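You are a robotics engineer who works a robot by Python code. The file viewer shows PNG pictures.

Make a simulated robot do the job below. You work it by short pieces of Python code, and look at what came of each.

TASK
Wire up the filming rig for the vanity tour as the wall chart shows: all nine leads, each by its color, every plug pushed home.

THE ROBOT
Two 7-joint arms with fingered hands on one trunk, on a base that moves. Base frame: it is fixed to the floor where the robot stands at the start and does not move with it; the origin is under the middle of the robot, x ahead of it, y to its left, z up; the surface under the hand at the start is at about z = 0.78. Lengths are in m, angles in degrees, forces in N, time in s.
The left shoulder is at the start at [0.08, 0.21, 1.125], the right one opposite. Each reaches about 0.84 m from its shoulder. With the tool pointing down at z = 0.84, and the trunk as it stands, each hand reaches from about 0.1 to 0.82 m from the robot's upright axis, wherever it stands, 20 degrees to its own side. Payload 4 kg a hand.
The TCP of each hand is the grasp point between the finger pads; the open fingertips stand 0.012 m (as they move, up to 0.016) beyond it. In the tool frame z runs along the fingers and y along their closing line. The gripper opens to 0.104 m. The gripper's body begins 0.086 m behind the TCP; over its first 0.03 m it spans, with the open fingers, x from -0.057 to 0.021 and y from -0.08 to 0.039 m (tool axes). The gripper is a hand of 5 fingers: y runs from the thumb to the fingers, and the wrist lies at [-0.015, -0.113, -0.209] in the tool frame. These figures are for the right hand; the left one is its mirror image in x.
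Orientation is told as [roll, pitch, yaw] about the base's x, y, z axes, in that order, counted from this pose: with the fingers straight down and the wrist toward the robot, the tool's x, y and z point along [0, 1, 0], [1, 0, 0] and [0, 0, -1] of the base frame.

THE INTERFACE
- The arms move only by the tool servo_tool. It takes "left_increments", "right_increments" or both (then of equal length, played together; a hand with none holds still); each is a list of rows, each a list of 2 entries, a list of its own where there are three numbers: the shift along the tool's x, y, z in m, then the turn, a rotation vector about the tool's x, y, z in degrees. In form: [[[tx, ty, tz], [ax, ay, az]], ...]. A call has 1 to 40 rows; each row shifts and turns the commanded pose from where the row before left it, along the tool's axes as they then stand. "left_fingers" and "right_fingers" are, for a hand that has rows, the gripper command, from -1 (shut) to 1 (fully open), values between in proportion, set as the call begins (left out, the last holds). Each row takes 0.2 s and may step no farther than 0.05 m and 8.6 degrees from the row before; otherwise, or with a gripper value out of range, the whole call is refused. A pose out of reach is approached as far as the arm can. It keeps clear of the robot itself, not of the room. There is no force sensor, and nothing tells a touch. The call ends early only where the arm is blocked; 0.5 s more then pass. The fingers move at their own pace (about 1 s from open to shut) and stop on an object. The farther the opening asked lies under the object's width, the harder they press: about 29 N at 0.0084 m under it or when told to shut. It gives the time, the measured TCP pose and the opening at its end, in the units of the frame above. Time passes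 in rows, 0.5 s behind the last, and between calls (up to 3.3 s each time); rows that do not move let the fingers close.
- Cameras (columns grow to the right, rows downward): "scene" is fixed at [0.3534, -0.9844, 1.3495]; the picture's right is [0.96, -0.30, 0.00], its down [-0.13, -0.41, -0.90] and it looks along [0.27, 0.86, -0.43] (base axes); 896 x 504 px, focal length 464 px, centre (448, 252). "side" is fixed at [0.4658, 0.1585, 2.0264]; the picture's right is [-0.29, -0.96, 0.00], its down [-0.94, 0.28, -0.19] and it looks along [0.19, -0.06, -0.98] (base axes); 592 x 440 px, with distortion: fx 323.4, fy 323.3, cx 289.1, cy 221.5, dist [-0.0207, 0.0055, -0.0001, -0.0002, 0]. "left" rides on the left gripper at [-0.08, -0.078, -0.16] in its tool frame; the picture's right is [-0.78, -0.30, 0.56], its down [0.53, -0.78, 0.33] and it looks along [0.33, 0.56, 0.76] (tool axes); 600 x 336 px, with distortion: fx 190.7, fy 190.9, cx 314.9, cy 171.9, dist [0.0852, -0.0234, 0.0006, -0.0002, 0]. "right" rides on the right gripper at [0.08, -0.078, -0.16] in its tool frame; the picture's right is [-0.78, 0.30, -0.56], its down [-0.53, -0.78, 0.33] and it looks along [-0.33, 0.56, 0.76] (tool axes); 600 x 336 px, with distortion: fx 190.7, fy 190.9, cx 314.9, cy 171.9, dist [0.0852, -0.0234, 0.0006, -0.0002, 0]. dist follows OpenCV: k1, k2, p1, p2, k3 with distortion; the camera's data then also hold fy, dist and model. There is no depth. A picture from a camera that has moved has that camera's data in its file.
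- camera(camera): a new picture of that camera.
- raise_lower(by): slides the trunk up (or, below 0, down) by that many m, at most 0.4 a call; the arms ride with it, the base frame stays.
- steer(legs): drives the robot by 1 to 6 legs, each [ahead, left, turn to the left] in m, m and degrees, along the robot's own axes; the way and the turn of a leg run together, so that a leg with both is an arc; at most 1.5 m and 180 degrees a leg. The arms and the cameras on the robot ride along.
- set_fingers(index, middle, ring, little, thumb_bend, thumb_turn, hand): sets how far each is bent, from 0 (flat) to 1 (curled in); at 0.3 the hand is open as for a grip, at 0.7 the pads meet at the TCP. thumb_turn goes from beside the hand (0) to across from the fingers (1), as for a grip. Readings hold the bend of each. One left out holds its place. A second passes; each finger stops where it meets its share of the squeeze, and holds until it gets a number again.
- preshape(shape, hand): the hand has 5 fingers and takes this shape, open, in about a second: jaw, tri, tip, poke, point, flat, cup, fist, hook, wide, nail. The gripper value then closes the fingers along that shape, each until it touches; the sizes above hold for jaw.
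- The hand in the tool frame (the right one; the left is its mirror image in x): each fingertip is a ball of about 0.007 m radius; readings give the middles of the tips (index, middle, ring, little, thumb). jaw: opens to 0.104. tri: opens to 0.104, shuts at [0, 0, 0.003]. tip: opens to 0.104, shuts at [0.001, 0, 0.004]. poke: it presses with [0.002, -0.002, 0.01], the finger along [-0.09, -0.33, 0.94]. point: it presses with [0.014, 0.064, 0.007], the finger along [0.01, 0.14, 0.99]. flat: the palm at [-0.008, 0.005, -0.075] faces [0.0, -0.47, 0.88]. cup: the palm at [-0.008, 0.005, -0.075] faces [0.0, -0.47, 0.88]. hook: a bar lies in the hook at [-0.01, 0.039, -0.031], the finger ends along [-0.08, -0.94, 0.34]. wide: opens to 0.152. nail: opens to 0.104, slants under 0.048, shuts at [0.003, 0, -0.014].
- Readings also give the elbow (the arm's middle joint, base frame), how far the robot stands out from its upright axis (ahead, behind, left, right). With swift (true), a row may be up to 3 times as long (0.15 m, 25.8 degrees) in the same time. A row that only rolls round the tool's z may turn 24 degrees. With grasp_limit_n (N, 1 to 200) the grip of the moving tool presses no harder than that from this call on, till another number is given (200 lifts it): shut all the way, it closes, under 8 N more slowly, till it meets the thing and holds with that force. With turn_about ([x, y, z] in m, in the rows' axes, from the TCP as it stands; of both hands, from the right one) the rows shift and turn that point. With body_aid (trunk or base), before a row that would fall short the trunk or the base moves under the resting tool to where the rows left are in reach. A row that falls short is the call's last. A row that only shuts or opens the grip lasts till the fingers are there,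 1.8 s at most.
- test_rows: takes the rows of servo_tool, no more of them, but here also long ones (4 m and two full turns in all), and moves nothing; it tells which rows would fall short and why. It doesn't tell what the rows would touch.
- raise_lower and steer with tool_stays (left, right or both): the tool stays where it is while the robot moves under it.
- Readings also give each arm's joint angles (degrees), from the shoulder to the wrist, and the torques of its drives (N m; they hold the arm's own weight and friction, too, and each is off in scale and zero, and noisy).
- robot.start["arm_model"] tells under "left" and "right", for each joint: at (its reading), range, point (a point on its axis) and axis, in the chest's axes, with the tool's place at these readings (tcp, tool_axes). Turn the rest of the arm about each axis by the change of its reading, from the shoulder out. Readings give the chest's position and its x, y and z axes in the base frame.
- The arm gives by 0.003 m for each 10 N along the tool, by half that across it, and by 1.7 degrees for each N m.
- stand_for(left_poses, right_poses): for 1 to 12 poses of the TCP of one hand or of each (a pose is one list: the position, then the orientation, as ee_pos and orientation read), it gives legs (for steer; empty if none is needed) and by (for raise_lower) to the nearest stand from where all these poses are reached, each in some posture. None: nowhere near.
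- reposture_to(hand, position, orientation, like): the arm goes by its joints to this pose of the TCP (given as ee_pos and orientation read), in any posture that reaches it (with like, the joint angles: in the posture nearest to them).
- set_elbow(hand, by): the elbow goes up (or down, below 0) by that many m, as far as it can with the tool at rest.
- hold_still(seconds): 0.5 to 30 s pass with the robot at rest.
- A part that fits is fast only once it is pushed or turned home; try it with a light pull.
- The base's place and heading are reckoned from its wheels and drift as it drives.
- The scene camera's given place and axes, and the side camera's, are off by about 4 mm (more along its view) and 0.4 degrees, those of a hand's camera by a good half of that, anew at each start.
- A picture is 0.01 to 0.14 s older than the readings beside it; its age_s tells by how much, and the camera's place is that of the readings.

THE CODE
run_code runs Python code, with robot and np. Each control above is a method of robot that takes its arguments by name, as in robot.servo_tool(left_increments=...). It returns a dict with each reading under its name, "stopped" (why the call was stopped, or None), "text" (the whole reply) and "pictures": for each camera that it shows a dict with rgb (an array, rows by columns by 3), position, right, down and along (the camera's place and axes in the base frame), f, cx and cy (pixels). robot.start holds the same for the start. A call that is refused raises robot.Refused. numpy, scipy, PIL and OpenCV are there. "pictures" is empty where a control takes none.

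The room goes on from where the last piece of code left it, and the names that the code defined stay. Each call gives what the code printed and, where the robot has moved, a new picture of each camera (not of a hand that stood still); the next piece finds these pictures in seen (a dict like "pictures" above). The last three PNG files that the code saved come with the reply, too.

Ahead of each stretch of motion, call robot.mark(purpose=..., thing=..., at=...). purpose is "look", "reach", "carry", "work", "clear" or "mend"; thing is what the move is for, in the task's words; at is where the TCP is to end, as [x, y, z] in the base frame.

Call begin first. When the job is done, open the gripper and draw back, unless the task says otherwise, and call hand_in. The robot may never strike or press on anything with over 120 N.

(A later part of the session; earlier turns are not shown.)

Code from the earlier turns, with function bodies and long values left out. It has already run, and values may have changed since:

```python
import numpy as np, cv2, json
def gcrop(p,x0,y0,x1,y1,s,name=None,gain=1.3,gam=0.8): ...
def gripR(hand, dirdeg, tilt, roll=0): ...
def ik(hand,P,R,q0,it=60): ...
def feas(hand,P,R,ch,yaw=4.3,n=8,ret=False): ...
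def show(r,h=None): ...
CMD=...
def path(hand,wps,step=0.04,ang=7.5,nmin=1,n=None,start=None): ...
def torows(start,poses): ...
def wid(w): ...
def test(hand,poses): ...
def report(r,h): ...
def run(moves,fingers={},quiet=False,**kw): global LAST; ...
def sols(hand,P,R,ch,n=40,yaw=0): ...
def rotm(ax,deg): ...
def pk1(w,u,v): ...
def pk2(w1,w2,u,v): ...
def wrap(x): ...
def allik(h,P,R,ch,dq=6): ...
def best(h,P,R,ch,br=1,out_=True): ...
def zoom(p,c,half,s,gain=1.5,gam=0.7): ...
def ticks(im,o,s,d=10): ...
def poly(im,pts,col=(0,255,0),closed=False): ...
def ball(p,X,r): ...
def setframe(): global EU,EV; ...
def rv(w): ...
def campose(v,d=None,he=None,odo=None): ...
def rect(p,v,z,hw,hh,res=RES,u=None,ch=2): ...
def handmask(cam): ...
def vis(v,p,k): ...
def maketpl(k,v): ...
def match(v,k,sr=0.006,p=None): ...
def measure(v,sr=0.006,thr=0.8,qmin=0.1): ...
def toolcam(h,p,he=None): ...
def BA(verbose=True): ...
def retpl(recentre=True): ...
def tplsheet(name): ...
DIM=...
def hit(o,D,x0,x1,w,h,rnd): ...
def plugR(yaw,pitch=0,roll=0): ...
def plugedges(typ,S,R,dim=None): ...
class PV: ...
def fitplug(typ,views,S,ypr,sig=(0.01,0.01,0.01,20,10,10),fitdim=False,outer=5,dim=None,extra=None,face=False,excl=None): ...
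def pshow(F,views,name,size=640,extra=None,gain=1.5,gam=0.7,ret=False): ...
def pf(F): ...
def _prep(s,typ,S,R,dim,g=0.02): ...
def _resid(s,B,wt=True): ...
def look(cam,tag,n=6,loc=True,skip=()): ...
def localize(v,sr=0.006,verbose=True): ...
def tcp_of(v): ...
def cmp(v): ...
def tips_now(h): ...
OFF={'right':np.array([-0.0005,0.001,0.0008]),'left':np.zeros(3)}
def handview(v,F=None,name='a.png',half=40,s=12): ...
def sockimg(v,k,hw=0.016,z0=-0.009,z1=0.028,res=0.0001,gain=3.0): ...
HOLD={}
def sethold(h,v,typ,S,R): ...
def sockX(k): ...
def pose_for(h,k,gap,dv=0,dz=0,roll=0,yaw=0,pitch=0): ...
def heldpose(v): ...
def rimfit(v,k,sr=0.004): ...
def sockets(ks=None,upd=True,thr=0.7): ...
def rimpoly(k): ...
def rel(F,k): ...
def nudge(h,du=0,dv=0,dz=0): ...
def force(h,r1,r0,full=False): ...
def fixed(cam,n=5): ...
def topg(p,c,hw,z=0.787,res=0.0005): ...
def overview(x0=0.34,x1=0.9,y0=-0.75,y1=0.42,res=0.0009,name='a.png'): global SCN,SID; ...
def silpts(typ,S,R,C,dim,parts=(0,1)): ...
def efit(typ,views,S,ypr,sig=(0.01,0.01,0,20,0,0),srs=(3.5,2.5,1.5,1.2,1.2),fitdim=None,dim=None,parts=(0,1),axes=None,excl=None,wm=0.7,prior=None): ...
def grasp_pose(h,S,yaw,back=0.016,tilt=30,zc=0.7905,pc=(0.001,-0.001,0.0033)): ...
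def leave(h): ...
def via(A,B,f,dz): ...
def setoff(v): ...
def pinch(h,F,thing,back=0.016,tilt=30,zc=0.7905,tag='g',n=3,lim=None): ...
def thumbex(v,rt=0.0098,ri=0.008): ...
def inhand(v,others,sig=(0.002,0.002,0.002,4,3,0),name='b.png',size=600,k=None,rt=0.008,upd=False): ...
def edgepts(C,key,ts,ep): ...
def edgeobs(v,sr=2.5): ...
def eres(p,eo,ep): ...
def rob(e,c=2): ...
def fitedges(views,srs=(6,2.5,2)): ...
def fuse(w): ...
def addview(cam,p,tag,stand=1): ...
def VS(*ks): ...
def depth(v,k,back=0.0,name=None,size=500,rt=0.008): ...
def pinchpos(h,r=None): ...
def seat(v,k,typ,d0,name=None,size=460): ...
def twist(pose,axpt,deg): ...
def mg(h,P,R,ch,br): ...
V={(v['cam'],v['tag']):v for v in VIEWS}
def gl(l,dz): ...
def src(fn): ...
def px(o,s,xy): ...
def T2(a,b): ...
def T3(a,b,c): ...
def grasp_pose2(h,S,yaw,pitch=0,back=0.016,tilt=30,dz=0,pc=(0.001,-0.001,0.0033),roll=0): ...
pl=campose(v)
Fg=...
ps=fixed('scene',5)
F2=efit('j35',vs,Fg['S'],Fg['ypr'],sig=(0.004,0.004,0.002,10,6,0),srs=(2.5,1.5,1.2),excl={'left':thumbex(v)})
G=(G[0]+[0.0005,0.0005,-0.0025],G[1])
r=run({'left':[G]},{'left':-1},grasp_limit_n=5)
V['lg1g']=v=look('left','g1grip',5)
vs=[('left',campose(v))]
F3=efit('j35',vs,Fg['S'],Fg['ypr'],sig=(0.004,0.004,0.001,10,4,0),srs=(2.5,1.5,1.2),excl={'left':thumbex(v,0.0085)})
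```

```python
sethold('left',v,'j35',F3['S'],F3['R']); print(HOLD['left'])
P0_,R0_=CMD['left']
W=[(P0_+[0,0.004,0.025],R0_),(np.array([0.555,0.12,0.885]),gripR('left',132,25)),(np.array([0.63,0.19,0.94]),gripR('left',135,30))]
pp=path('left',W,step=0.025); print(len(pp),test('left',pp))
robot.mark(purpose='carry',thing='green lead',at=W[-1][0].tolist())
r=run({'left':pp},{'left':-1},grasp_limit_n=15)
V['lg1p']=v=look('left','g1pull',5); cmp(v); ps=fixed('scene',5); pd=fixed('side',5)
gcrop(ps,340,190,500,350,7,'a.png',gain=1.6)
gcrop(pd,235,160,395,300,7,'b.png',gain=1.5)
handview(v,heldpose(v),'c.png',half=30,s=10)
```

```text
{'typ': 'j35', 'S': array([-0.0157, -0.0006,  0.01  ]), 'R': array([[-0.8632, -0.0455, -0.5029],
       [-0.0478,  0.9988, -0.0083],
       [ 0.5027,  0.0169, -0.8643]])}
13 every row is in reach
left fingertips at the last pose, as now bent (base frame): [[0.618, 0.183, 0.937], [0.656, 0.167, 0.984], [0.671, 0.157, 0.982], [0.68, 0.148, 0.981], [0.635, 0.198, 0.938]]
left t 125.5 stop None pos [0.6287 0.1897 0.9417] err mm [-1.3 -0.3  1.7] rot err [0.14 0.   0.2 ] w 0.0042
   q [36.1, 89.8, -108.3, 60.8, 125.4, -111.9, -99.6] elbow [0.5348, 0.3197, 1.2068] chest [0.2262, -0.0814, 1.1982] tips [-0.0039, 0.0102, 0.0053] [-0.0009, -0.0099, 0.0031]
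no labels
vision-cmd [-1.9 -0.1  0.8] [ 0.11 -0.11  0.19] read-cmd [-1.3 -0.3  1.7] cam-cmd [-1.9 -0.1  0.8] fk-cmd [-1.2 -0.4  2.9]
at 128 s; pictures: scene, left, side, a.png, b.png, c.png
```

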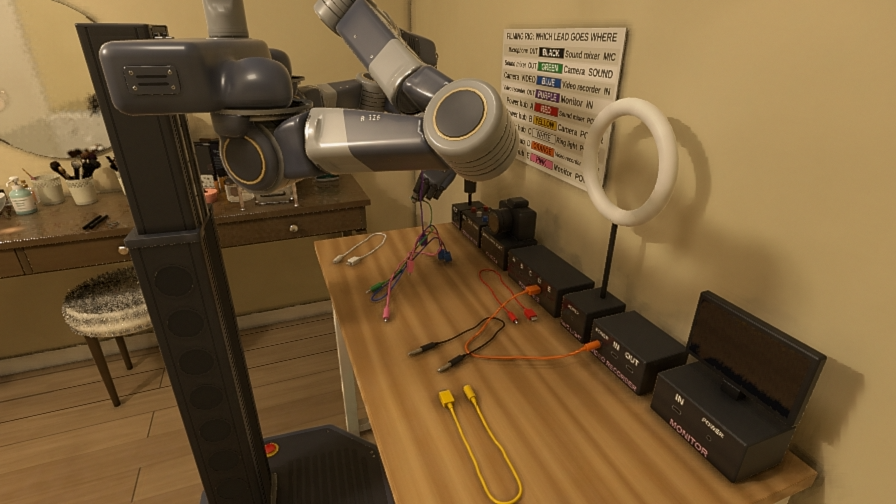

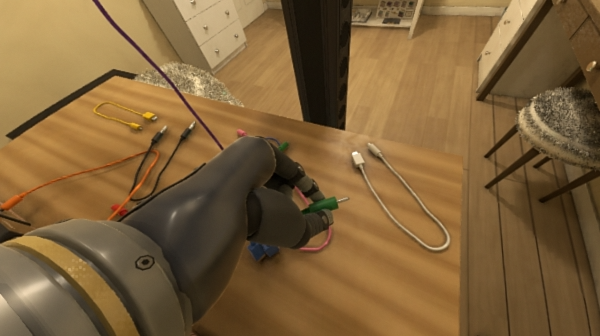

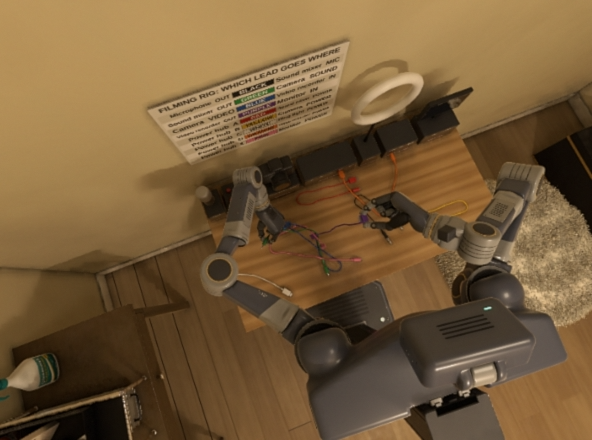

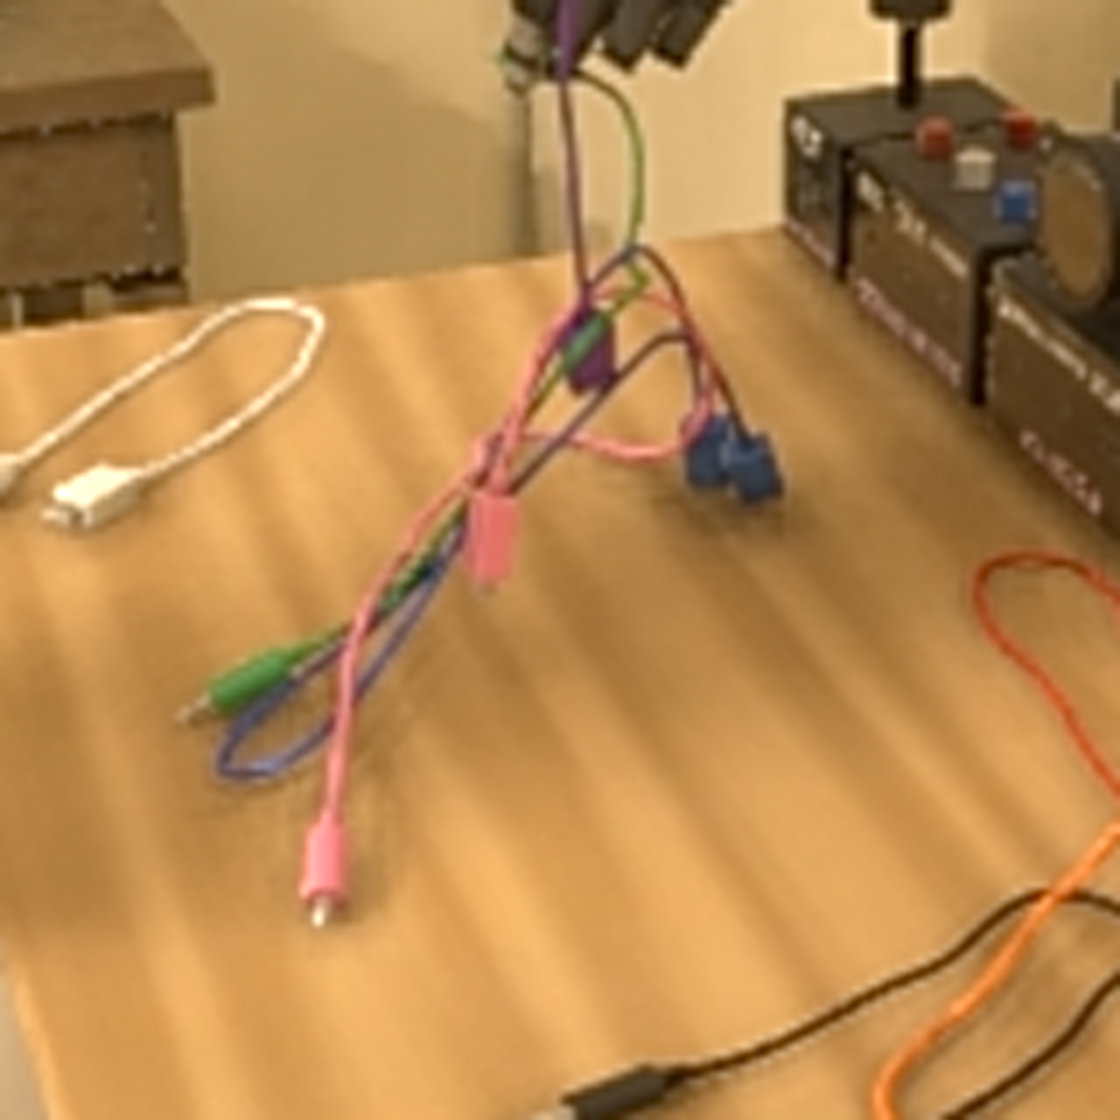

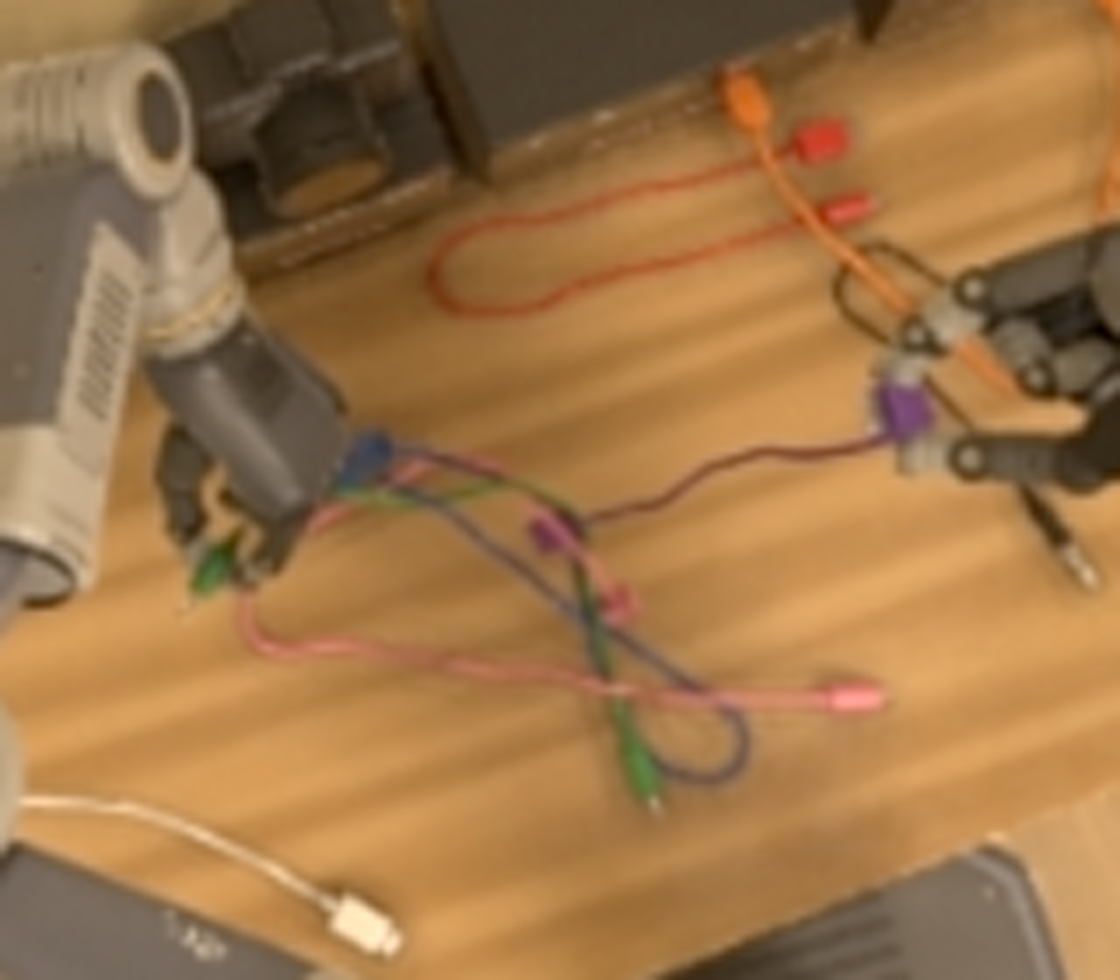

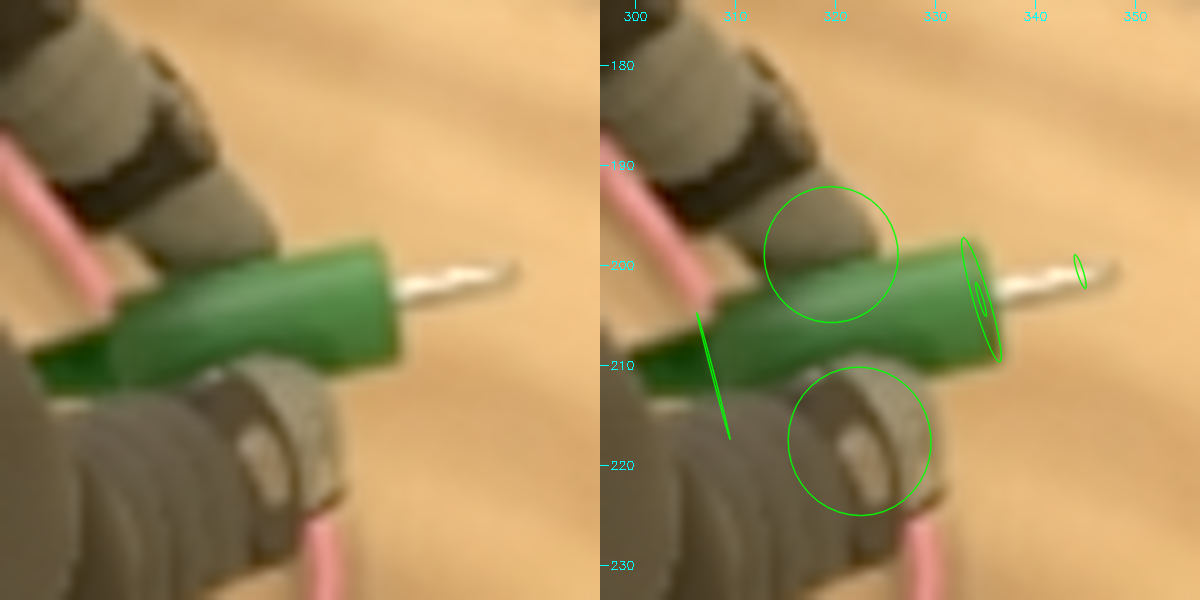

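```python
DIM['j35'][3]=0.014
WL=(np.array([0.62,0.21,0.845]),gripR('left',140,20)); WR=(np.array([0.63,-0.20,1.29]),gripR('right',70,60))
pr_=path('right',[WR],n=10); pl_=path('left',[WL],n=8)
print(test('right',pr_)[:60],test('left',pl_)[:60])
robot.mark(purpose='mend',thing='purple lead',at=WR[0].tolist())
r=run({'left':pl_,'right':pr_})
ps=fixed('scene',5); pd=fixed('side',5)
gcrop(ps,340,190,500,350,7,'a.png',gain=1.6)
gcrop(pd,235,160,395,300,7,'b.png',gain=1.5)
```

```text
every row is in reach
right fingertips at the last pose, as  every row is in reach
left fingertips at the last pose, as n
left t 134.7 stop None pos [0.6181 0.2098 0.8438] err mm [-1.9 -0.2 -1.2] rot err [ 0.22 -0.05  0.  ] w 0.0061
   q [44.6, 81.8, -112.3, 62.6, 120.8, -97.4, -108.2] elbow [0.4982, 0.3499, 1.1556] chest [0.2241, -0.0811, 1.1942] tips [-0.0025, 0.0094, 0.0039] [-0.0027, -0.0117, 0.0032]
right t 134.7 stop None pos [ 0.6289 -0.1998  1.2901] err mm [-1.1  0.2  0.1] rot err [-0.09  0.03 -0.1 ] w 0.0107
   q [55.8, 88.0, -27.5, 123.6, -96.9, 89.6, -75.3] elbow [0.4608, -0.5447, 1.1672] chest [0.2241, -0.0811, 1.1942] tips [0.001, 0.012, 0.0042] [0.0007, -0.0146, 0.0033]
at 136 s; pictures: scene, right, left, side, a.png, b.png
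```

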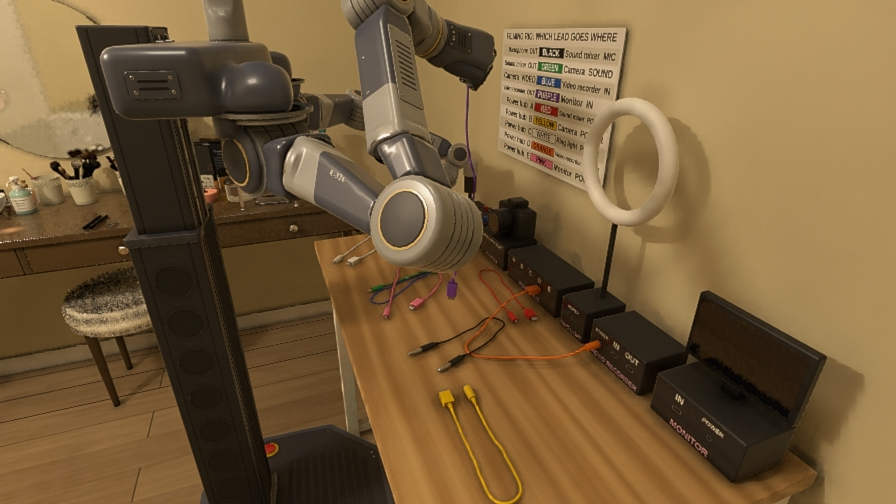

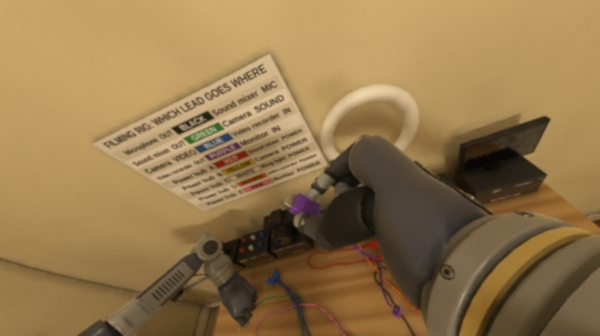

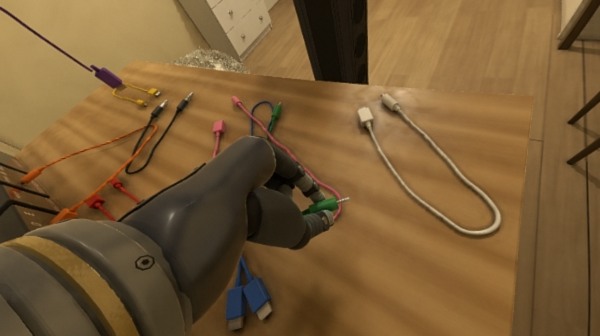

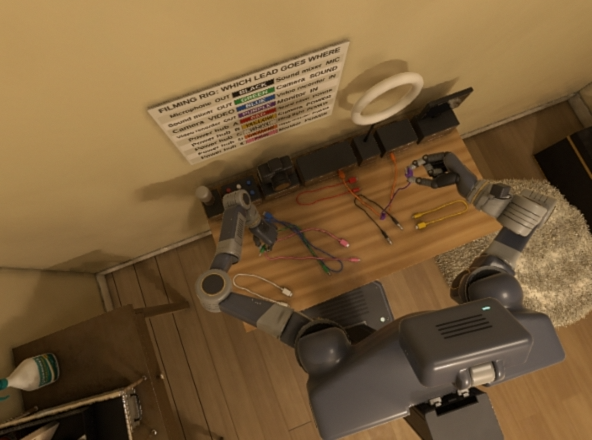

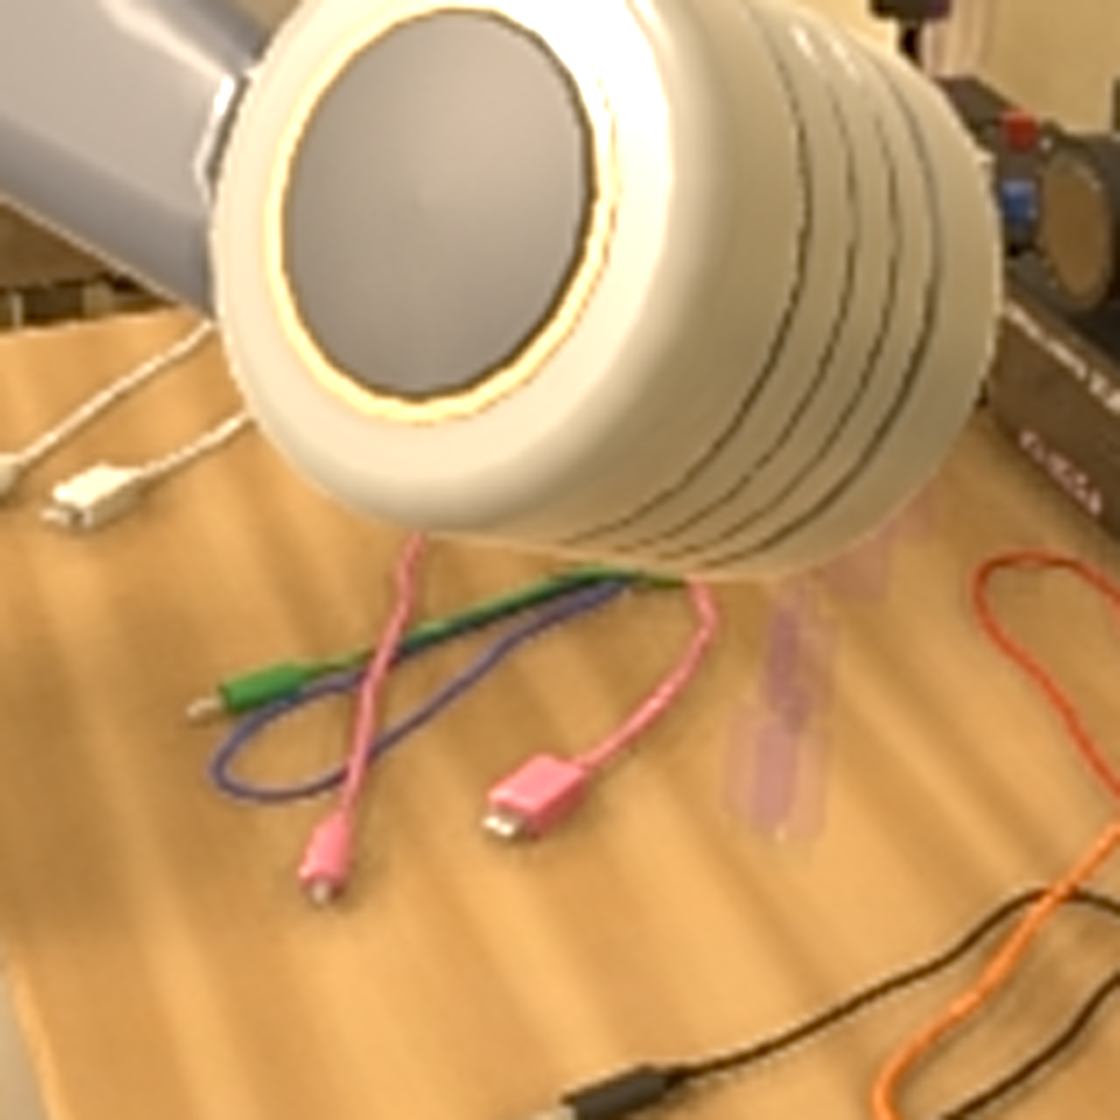

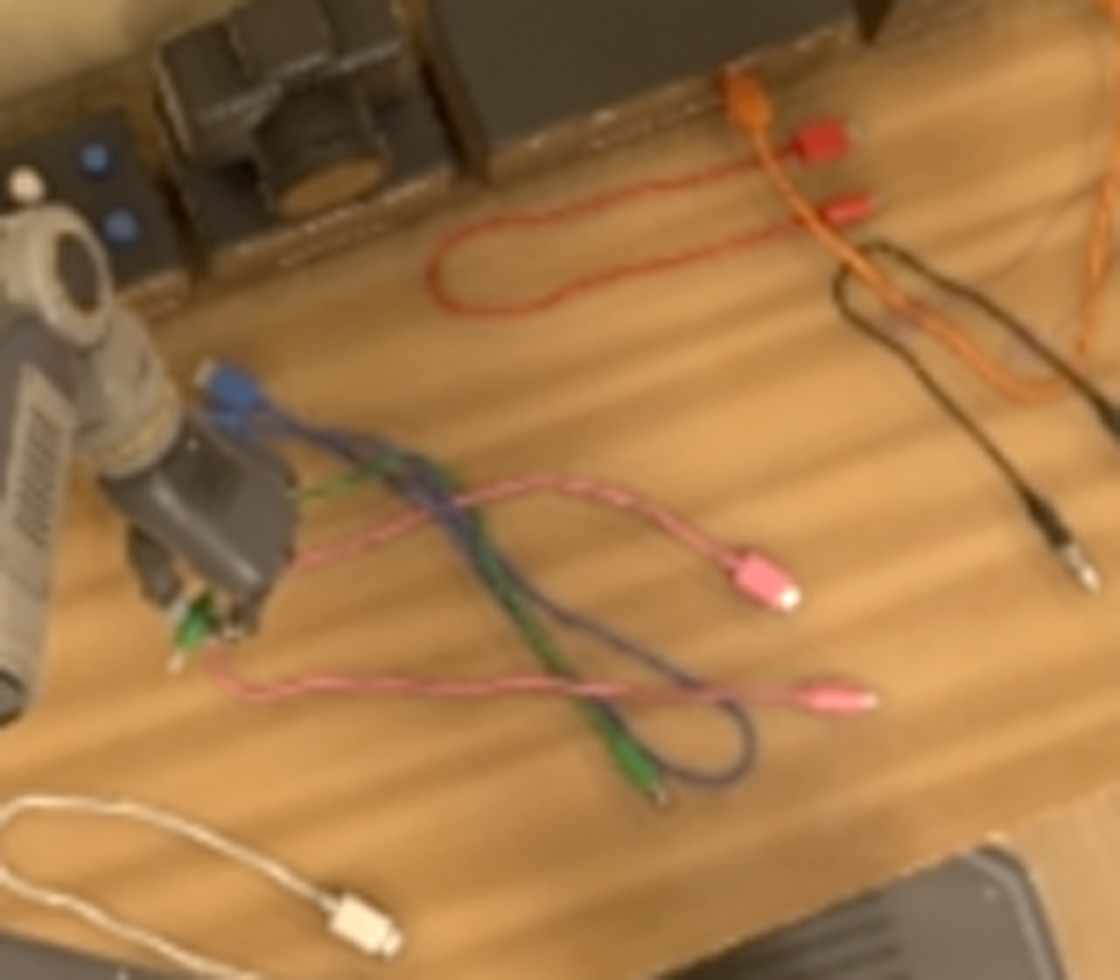

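```python
def purple(p,box=None):
    im=p['rgb'].astype(float); m=(im[...,2]-im[...,1]>12)&(im[...,0]-im[...,1]>12)&(im[...,0]<im[...,2]*1.35)
    if box: mm=np.zeros_like(m); mm[box[1]:box[3],box[0]:box[2]]=1; m&=mm
    m=cv2.morphologyEx(m.astype(np.uint8),cv2.MORPH_OPEN,np.ones((4,4),np.uint8)); ys,xs=np.nonzero(m)
    return (xs.mean(),ys.mean(),len(xs)) if len(xs) else None
for i in range(12):
    q=robot.camera(camera='scene'); p=q['pictures']['scene']; print(q.get('clock'),purple(p,(400,270,520,340)))
ch=np.array(r['chest position'])
for P in [(0.66,-0.62,0.793),(0.70,-0.62,0.793),(0.62,-0.6,0.793)]:
    print(P,[(d,mg('right',P,gripR('right',d,30),ch,1)) for d in (-140,-110,-90,-60,-30)])
for P in [(0.66,-0.60,1.2),(0.70,-0.60,1.2)]:
    print(P,[(d,t,mg('right',P,gripR('right',d,t),ch,1)[:3]) for d in (40,60,80,100) for t in (30,45,60)])
overview(0.38,0.9,-0.78,0.0,0.0008,'a.png')
```

```text
None (np.float64(464.95), np.float64(274.81666666666666), 60)
None (np.float64(470.5609756097561), np.float64(273.9268292682927), 41)
None (np.float64(468.2), np.float64(280.49333333333334), 75)
None (np.float64(459.9438202247191), np.float64(292.13483146067415), 89)
None (np.float64(453.3181818181818), np.float64(295.95454545454544), 110)
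None (np.float64(450.88392857142856), np.float64(293.88392857142856), 112)
None (np.float64(456.6875), np.float64(284.5208333333333), 96)
None (np.float64(464.0), np.float64(275.8666666666667), 75)
None (np.float64(470.0), np.float64(273.5), 30)
None (np.float64(469.0), np.float64(279.8666666666667), 75)
None (np.float64(463.03409090909093), np.float64(289.0681818181818), 88)
None (np.float64(455.4339622641509), np.float64(295.4056603773585), 106)
(0.66, -0.62, 0.793) [(-140, '--'), (-110, '--'), (-90, '19[33, -95, 96, 9]'), (-60, '24[64, -124, 91, 4]'), (-30, '19[83, -145, 77, -8]')]
(0.7, -0.62, 0.793) [(-140, '--'), (-110, '--'), (-90, '1[4, -73, 96, -5]'), (-60, '26[52, -120, 88, -1]'), (-30, '21[74, -139, 74, -9]')]
(0.62, -0.6, 0.793) [(-140, '--'), (-110, '14[30, -78, 100, 21]'), (-90, '18[51, -97, 97, 20]'), (-60, '21[76, -122, 91, 12]'), (-30, '15[92, -146, 79, 0]')]
(0.66, -0.6, 1.2) [(40, 30, '18['), (40, 45, '21['), (40, 60, '25['), (60, 30, '19['), (60, 45, '20['), (60, 60, '21['), (80, 30, '5[6'), (80, 45, '8[5'), (80, 60, '10['), (100, 30, '17['), (100, 45, '10['), (100, 60, '0[1')]
(0.7, -0.6, 1.2) [(40, 30, '24['), (40, 45, '25['), (40, 60, '28['), (60, 30, '18['), (60, 45, '19['), (60, 60, '20['), (80, 30, '5[5'), (80, 45, '8[4'), (80, 60, '10['), (100, 30, '16['), (100, 45, '5[1'), (100, 60, '--')]
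at 144 s; pictures: a.png
```

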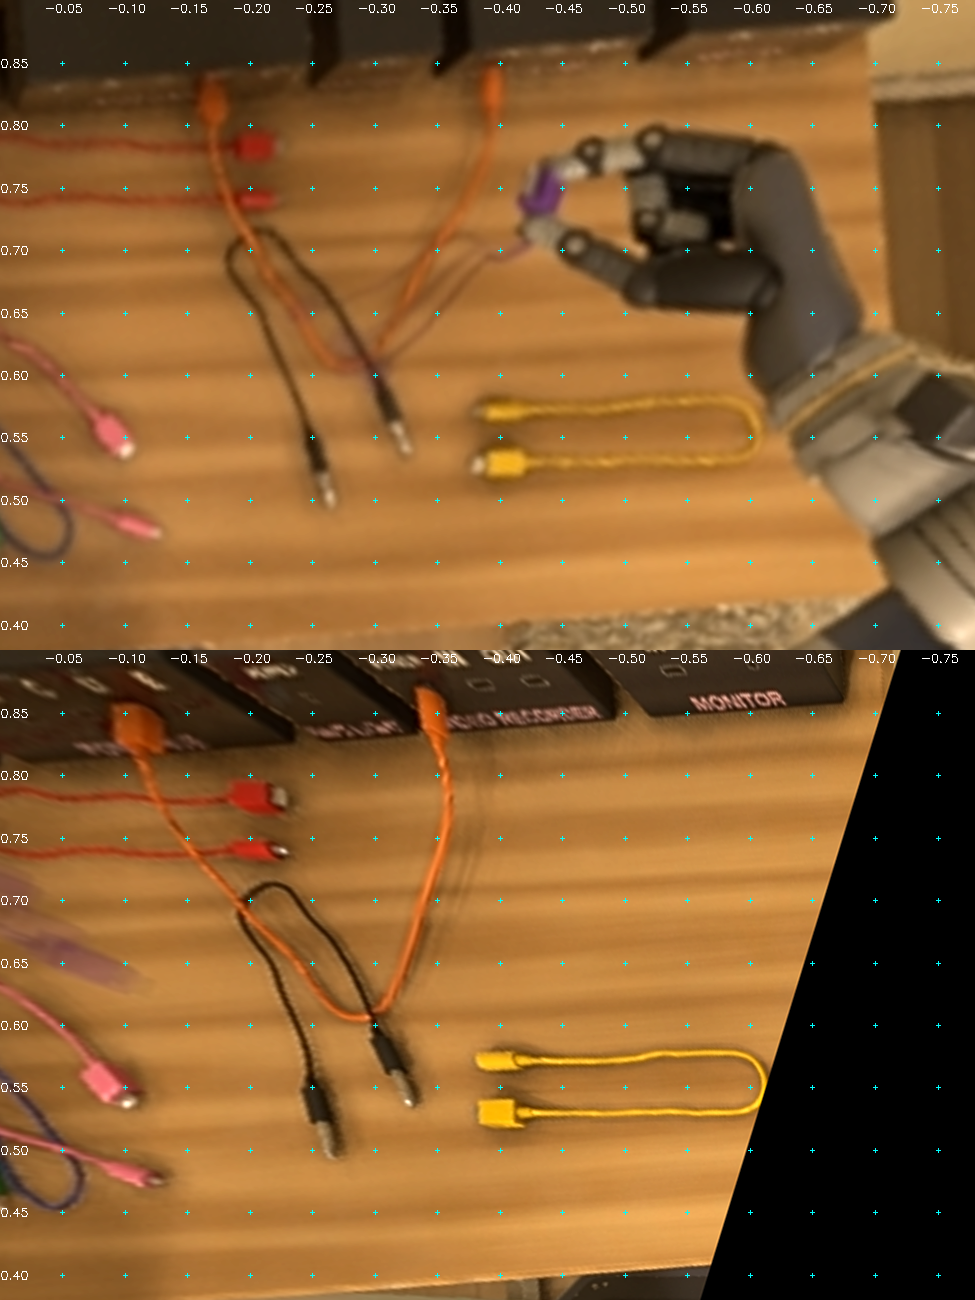

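```python
def smooth(h,wps,n,start=None):
    """like path, but with a sine speed profile over n rows"""
    fine=path(h,wps,n=200,start=start); s0=start or CMD[h]; fine=[tuple(s0)]+fine
    t=np.arange(1,n+1)/n; u=t-np.sin(2*np.pi*t)/(2*np.pi)*0.8
    return [fine[int(round(x*200))] for x in u]
A=(np.array([0.69,-0.595,1.225]),gripR('right',72,50))
pp=smooth('right',[(np.array([0.68,-0.40,1.28]),gripR('right',68,55)),A],14)
lay=[(np.array([0.685,-0.58,1.18]),gripR('right',72,48)),(np.array([0.66,-0.49,1.08]),gripR('right',66,42)),(np.array([0.685,-0.44,0.95]),gripR('right',40,35)),pose_for('right','recOUT',0.06,0,0.02)]
p2=path('right',lay,step=0.035,start=A)
print(len(p2),test('right',pp+p2)[:300])
for P,R in (pp+p2)[::2]:
    b=best('right',P,R,ch,1); print(np.round(P,3),None if b is None else (np.round(b[0]),int(b[2])))
```

```text
16 every row is in reach
right fingertips at the last pose, as now bent (base frame): [[0.763, -0.478, 0.843], [0.722, -0.465, 0.893], [0.705, -0.464, 0.891], [0.692, -0.462, 0.889], [0.763, -0.451, 0.845]]
[ 0.632 -0.205  1.29 ] (array([ 69.,  95., -36., 123., -89.,  75., -76.]), 23)
[ 0.642 -0.235  1.29 ] (array([ 72.,  91., -36., 120., -87.,  75., -84.]), 27)
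[ 0.662 -0.303  1.287] (array([  76.,   86.,  -36.,  111.,  -84.,   78., -100.]), 31)
[ 0.68  -0.399  1.28 ] (array([  80.,   83.,  -36.,   98.,  -81.,   82., -119.]), 27)
[ 0.687 -0.494  1.261] (array([  81.,   83.,  -36.,   80.,  -78.,   88., -140.]), 26)
[ 0.69  -0.561  1.238] (array([  77.,   82.,  -30.,   65.,  -84.,   95., -155.]), 17)
[ 0.69  -0.591  1.227] (array([  74.,   82.,  -24.,   58.,  -90.,  100., -162.]), 10)
[ 0.688 -0.59   1.206] (array([  74.,   78.,  -24.,   60.,  -92.,  100., -163.]), 9)
[ 0.677 -0.557  1.149] (array([  82.,   70.,  -36.,   77.,  -89.,   91., -159.]), 13)
[ 0.662 -0.506  1.102] (array([  84.,   57.,  -36.,   96.,  -99.,   92., -152.]), 20)
[ 0.663 -0.471  1.043] (array([  81.,   41.,  -36.,  111., -119.,   92., -146.]), 22)
[ 0.677 -0.444  0.976] (array([  95.,  104., -114.,  119., -142.,   25.,  -60.]), 12)
[ 0.695 -0.44   0.925] (array([  90.,   76., -108.,  118., -156.,   56.,  -62.]), 8)
[ 0.722 -0.445  0.882] (array([  60.,   99., -132.,  109., -154.,   60.,  -12.]), 10)
[ 0.752 -0.46   0.852] (array([  54.,   88., -126.,   96., -147.,   71.,  -15.]), 17)
at 147 s; pictures: scene, side
```

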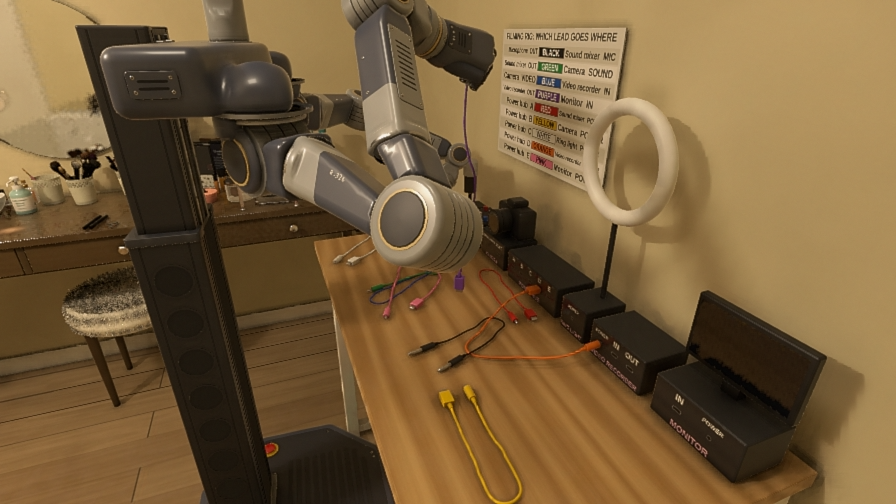

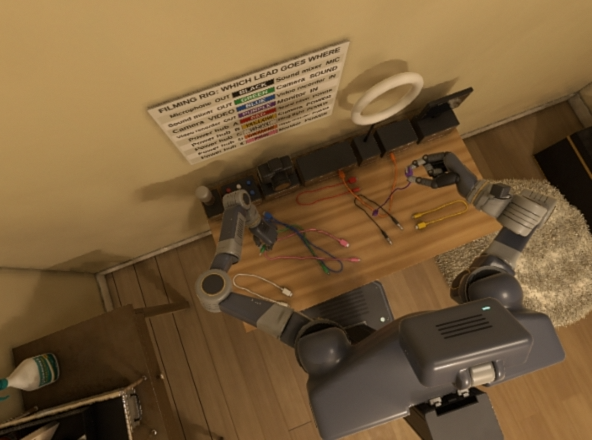

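```python
robot.mark(purpose='carry',thing='purple lead',at=pose_for('right','recOUT',0.0)[0].tolist())
r=run({'right':pp})
for i in range(8):
    q=robot.camera(camera='side'); p=q['pictures']['side']; print(purple(p,(420,120,520,220)))
ps=fixed('scene',1); gcrop(ps,450,200,800,504,3.5,'a.png')
```

```text
Traceback (most recent call last):
  File "code83", line 3, in <module>
    r=run({'right':pp})
  File "code10", line 42, in run
    r=robot.servo_tool(**args,**kw)
Refused: row 7 steps farther than a row can; nothing moved
at 148 s; pictures: scene, side
```

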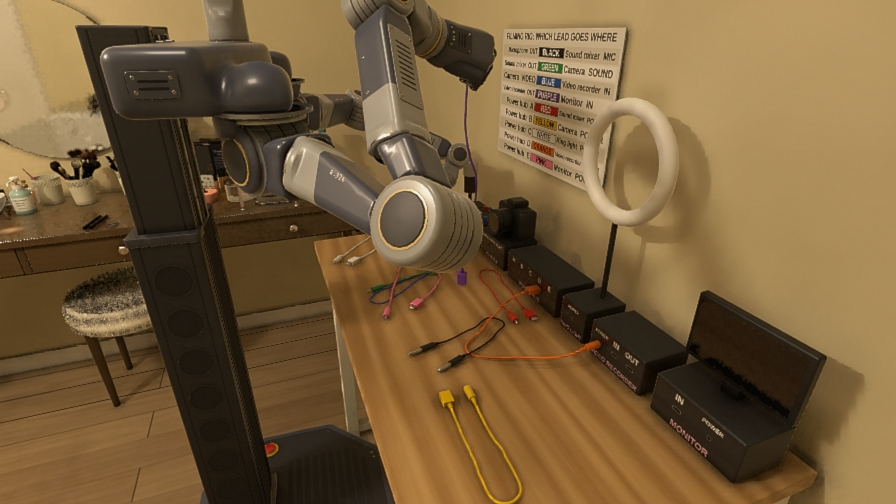

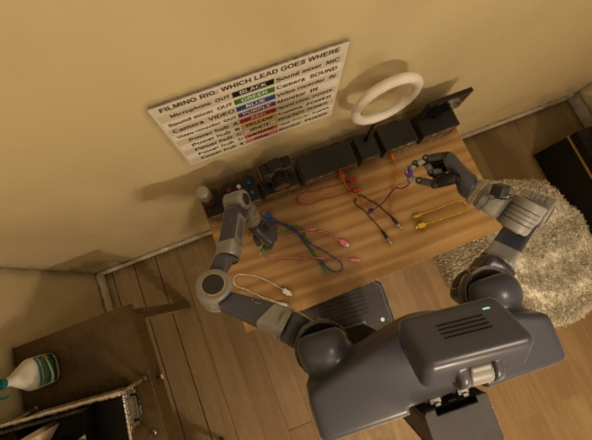

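```python
def smooth(h,wps,n,start=None,k=0.8):
    s0=start or CMD[h]; fine=[tuple(s0)]+path(h,wps,n=400,start=start)
    while True:
        t=np.arange(1,n+1)/n; u=t-np.sin(2*np.pi*t)/(2*np.pi)*k
        out=[fine[int(round(x*400))] for x in u]; rows=torows(s0,out)
        if max(np.linalg.norm(q[0]) for q in rows)<0.0495 and max(np.linalg.norm(q[1]) for q in rows)<8.5: return out
        n+=1
pp=smooth('right',[(np.array([0.68,-0.40,1.28]),gripR('right',68,55)),A],15); print(len(pp))
r=run({'right':pp})
for i in range(8):
    q=robot.camera(camera='scene'); p=q['pictures']['scene']; print(purple(p,(520,400,680,504)))
ps=fixed('scene',1); gcrop(ps,450,200,800,504,3.5,'a.png')
```

```text
15
right t 155.3 stop None pos [ 0.6893 -0.5948  1.2255] err mm [-0.7  0.2  0.5] rot err [-0.06  0.13 -0.1 ] w 0.011
   q [74.1, 80.7, -24.1, 58.0, -90.5, 99.8, -162.5] elbow [0.3736, -0.5753, 1.1352] chest [0.2253, -0.0839, 1.2014] tips [0.001, 0.012, 0.0042] [0.0039, -0.0148, 0.0034]
(np.float64(599.9612068965517), np.float64(452.5215517241379), 232)
(np.float64(577.3788546255506), np.float64(446.3568281938326), 227)
(np.float64(571.4229249011858), np.float64(454.0197628458498), 253)
(np.float64(582.765306122449), np.float64(467.9149659863946), 294)
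(np.float64(599.0561056105611), np.float64(475.7293729372937), 303)
(np.float64(613.6468531468531), np.float64(474.4020979020979), 286)
(np.float64(611.922480620155), np.float64(463.18992248062017), 258)
(np.float64(600.5127118644068), np.float64(453.8898305084746), 236)
at 157 s; pictures: scene, right, side, a.png
```

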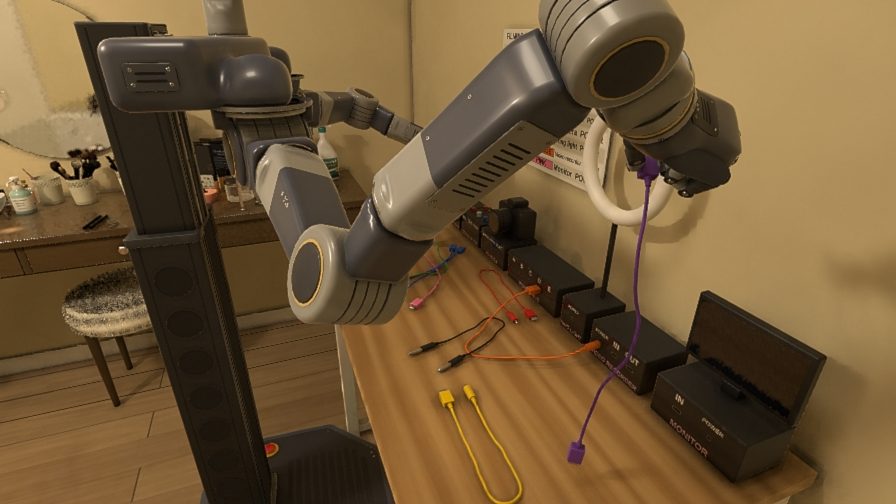

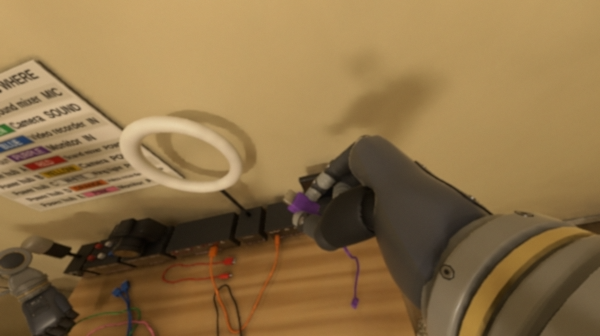

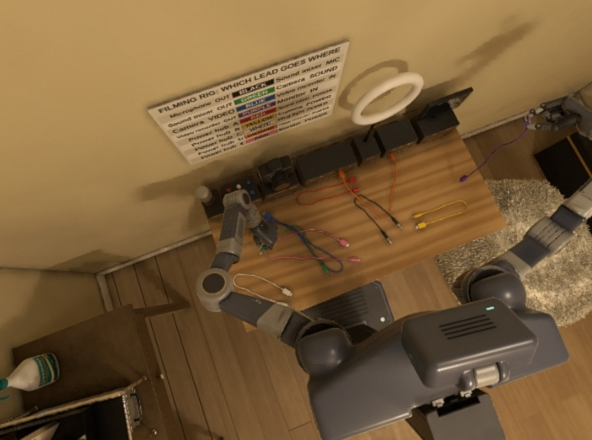

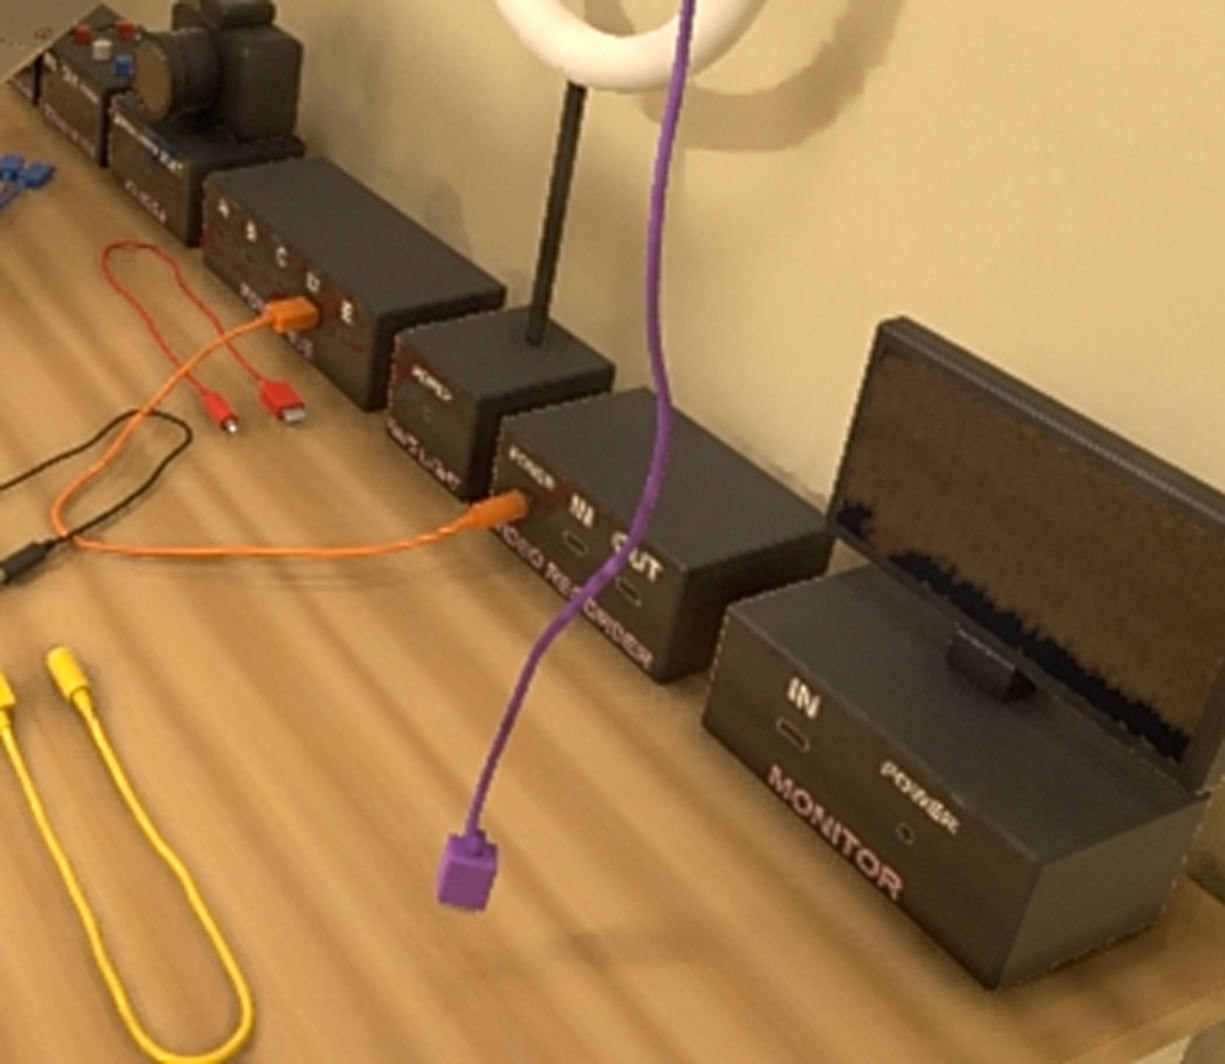

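```python
for P in [(0.68,-0.45,0.793),(0.64,-0.50,0.793),(0.70,-0.50,0.793),(0.571,-0.40,0.793)]:
    print(P,[(d,mg('right',P,gripR('right',d,30),ch,1)) for d in (30,60,90,110,130,150,180)])
for P in [(0.70,-0.46,1.2),(0.72,-0.54,1.2),(0.72,-0.58,1.05),(0.72,-0.6,0.93)]:
    print(P,[(d,t,mg('right',P,gripR('right',d,t),ch,1)[:3]) for d in (-70,-45,-20,10) for t in (30,50)])
print(mg('right',*pose_for('right','monIN',0.0),ch,1))
```

```text
(0.68, -0.45, 0.793) [(30, '-13[104, -177, 52, -85]'), (60, '14[95, -149, 15, -92]'), (90, '21[77, -44, 29, 146]'), (110, '32[62, -103, 82, 139]'), (130, '41[45, -50, 74, 116]'), (150, '24[27, -30, 87, 96]'), (180, '--')]
(0.64, -0.5, 0.793) [(30, '-7[105, 172, 42, -15]'), (60, '10[93, -128, 3, -112]'), (90, '17[74, -27, 35, 129]'), (110, '27[59, -101, 87, 133]'), (130, '35[43, -44, 78, 109]'), (150, '23[26, -33, 92, 91]'), (180, '--')]
(0.7, -0.5, 0.793) [(30, '-4[96, -168, 48, -98]'), (60, '19[84, -111, 8, -125]'), (90, '27[64, -31, 37, 135]'), (110, '36[45, -85, 77, 131]'), (130, '19[21, -18, 82, 102]'), (150, '--'), (180, '--')]
(0.571, -0.4, 0.793) [(30, '--'), (60, '2[113, 157, 20, -46]'), (90, '9[100, -22, 14, 122]'), (110, '15[89, -31, 35, 120]'), (130, '21[79, -38, 54, 114]'), (150, '30[70, -52, 74, 110]'), (180, '27[60, -49, 86, 91]')]
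(0.7, -0.46, 1.2) [(-70, 30, '-19'), (-70, 50, '-18'), (-45, 30, '-11'), (-45, 50, '-8['), (-20, 30, '0[9'), (-20, 50, '3[1'), (10, 30, '9[1'), (10, 50, '22[')]
(0.72, -0.54, 1.2) [(-70, 30, '-9['), (-70, 50, '-8['), (-45, 30, '-1['), (-45, 50, '1[8'), (-20, 30, '6[8'), (-20, 50, '11['), (10, 30, '17['), (10, 50, '24[')]
(0.72, -0.58, 1.05) [(-70, 30, '10['), (-70, 50, '9[6'), (-45, 30, '13['), (-45, 50, '14['), (-20, 30, '21['), (-20, 50, '20['), (10, 30, '23['), (10, 50, '13[')]
(0.72, -0.6, 0.93) [(-70, 30, '15['), (-70, 50, '15['), (-45, 30, '24['), (-45, 50, '21['), (-20, 30, '29['), (-20, 50, '14['), (10, 30, '23['), (10, 50, '-1[')]
21[67, -143, 56, -34]
at 157 s; pictures: none, as the robot has not moved
```

```python
Wp=[(np.array([0.75,-0.54,1.225]),gripR('right',15,50)),(np.array([0.775,-0.495,1.205]),gripR('right',-30,50))]
pa=smooth('right',Wp,14,k=0.5)
lay=[(np.array([0.772,-0.498,1.18]),gripR('right',-34,49)),(np.array([0.72,-0.56,1.11]),gripR('right',-45,44)),(np.array([0.68,-0.62,1.0]),gripR('right',-45,38)),(np.array([0.70,-0.63,0.91]),gripR('right',-25,33)),pose_for('right','monIN',0.05,0,0.012)]
pb=path('right',lay,step=0.032,start=Wp[-1])
print(len(pa),len(pb),test('right',pa+pb)[:300])
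for P,R in (pa+pb)[::2]:
    b=best('right',P,R,ch,1); print(np.round(P,3),None if b is None else (np.round(b[0]),int(b[2])))
for P in [(0.72,-0.49,0.793)]:
    for t in (15,22,30,40): print(P,t,[(d,mg('right',P,gripR('right',d,t),ch,1)) for d in (0,20,40,55,70)])
```

```text
18 17 right hand would fall short: row 16, 17, 18, 19 (row 16: the arm would meet the robot's body; short by 0.004 m and 3.0 degrees; another posture of the arm reaches the last pose; with body_aid the robot looks for a place from which the rows are in reach)
right fingertips at the last pose, as now bent
[ 0.694 -0.592  1.225] (array([  74.,   81.,  -24.,   60.,  -92.,   98., -160.]), 12)
[ 0.703 -0.586  1.225] (array([  78.,   79.,  -30.,   68.,  -91.,   91., -151.]), 21)
[ 0.715 -0.576  1.225] (array([  78.,   76.,  -30.,   79., -101.,   87., -137.]), 27)
[ 0.73  -0.562  1.225] (array([  79.,   76.,  -36.,   91., -113.,   83., -116.]), 28)
[ 0.745 -0.546  1.225] (array([  75.,   79.,  -42.,  100., -130.,   87.,  -92.]), 27)
[ 0.757 -0.529  1.223] (array([  75.,   95.,  -60.,  102., -132.,   90.,  -60.]), 24)
[ 0.766 -0.515  1.217] (array([  67.,  106.,  -72.,   99., -131.,   99.,  -39.]), 16)
[ 0.771 -0.505  1.211] (array([  59.,  116.,  -84.,   94., -123.,  102.,  -24.]), 7)
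[ 0.774 -0.498  1.207] (array([  53.,  118.,  -90.,   89., -119.,  106.,  -17.]), 5)
[ 0.773 -0.497  1.188] (array([  48.,  119.,  -96.,   87., -116.,  108.,  -11.]), 5)
[ 0.75  -0.523  1.145] (array([  50.,  117., -102.,   88., -112.,  107.,   -5.]), 6)
[ 0.718 -0.563  1.106] (array([  54.,  117., -108.,   89., -109.,  103.,   -2.]), 6)
[ 0.694 -0.596  1.058] (array([  61.,  110., -108.,   93., -115.,  100.,   -3.]), 13)
[ 0.68  -0.619  1.004] (array([  64.,  106., -114.,   92., -118.,   94.,   -2.]), 18)
[ 0.689 -0.628  0.943] (array([  69.,   95., -114.,   92., -132.,   86.,  -12.]), 28)
[ 0.709 -0.627  0.893] (array([  70.,   91., -120.,   89., -139.,   72.,  -19.]), 25)
[ 0.747 -0.599  0.855] (array([  64.,   89., -126.,   84., -142.,   61.,  -22.]), 21)
[ 0.778 -0.57   0.838] (array([  60.,   87., -126.,   80., -144.,   56.,  -26.]), 19)
(0.72, -0.49, 0.793) 15 [(0, '23[86, -141, 77, -34]'), (20, '16[91, -148, 61, -44]'), (40, '11[92, -153, 41, -54]'), (55, '18[89, -145, 37, -102]'), (70, '27[84, -122, 22, -127]')]
(0.72, -0.49, 0.793) 22 [(0, '18[89, -146, 72, -22]'), (20, '9[93, -153, 52, -24]'), (40, '6[92, -158, 43, -80]'), (55, '21[88, -141, 30, -106]'), (70, '24[81, -100, 17, -147]')]
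(0.72, -0.49, 0.793) 30 [(0, '10[92, -154, 69, -9]'), (20, '-2[95, -167, 49, -6]'), (40, '8[92, -156, 43, -115]'), (55, '20[86, -136, 16, -103]'), (70, '15[77, -11, 9, 138]')]
(0.72, -0.49, 0.793) 40 [(0, '1[94, -163, 67, 14]'), (20, '-10[95, 174, 47, -27]'), (40, '9[89, 155, 24, -2]'), (55, '16[81, -90, 7, -148]'), (70, '22[70, -28, 22, 147]')]
at 160 s; pictures: scene, side
```

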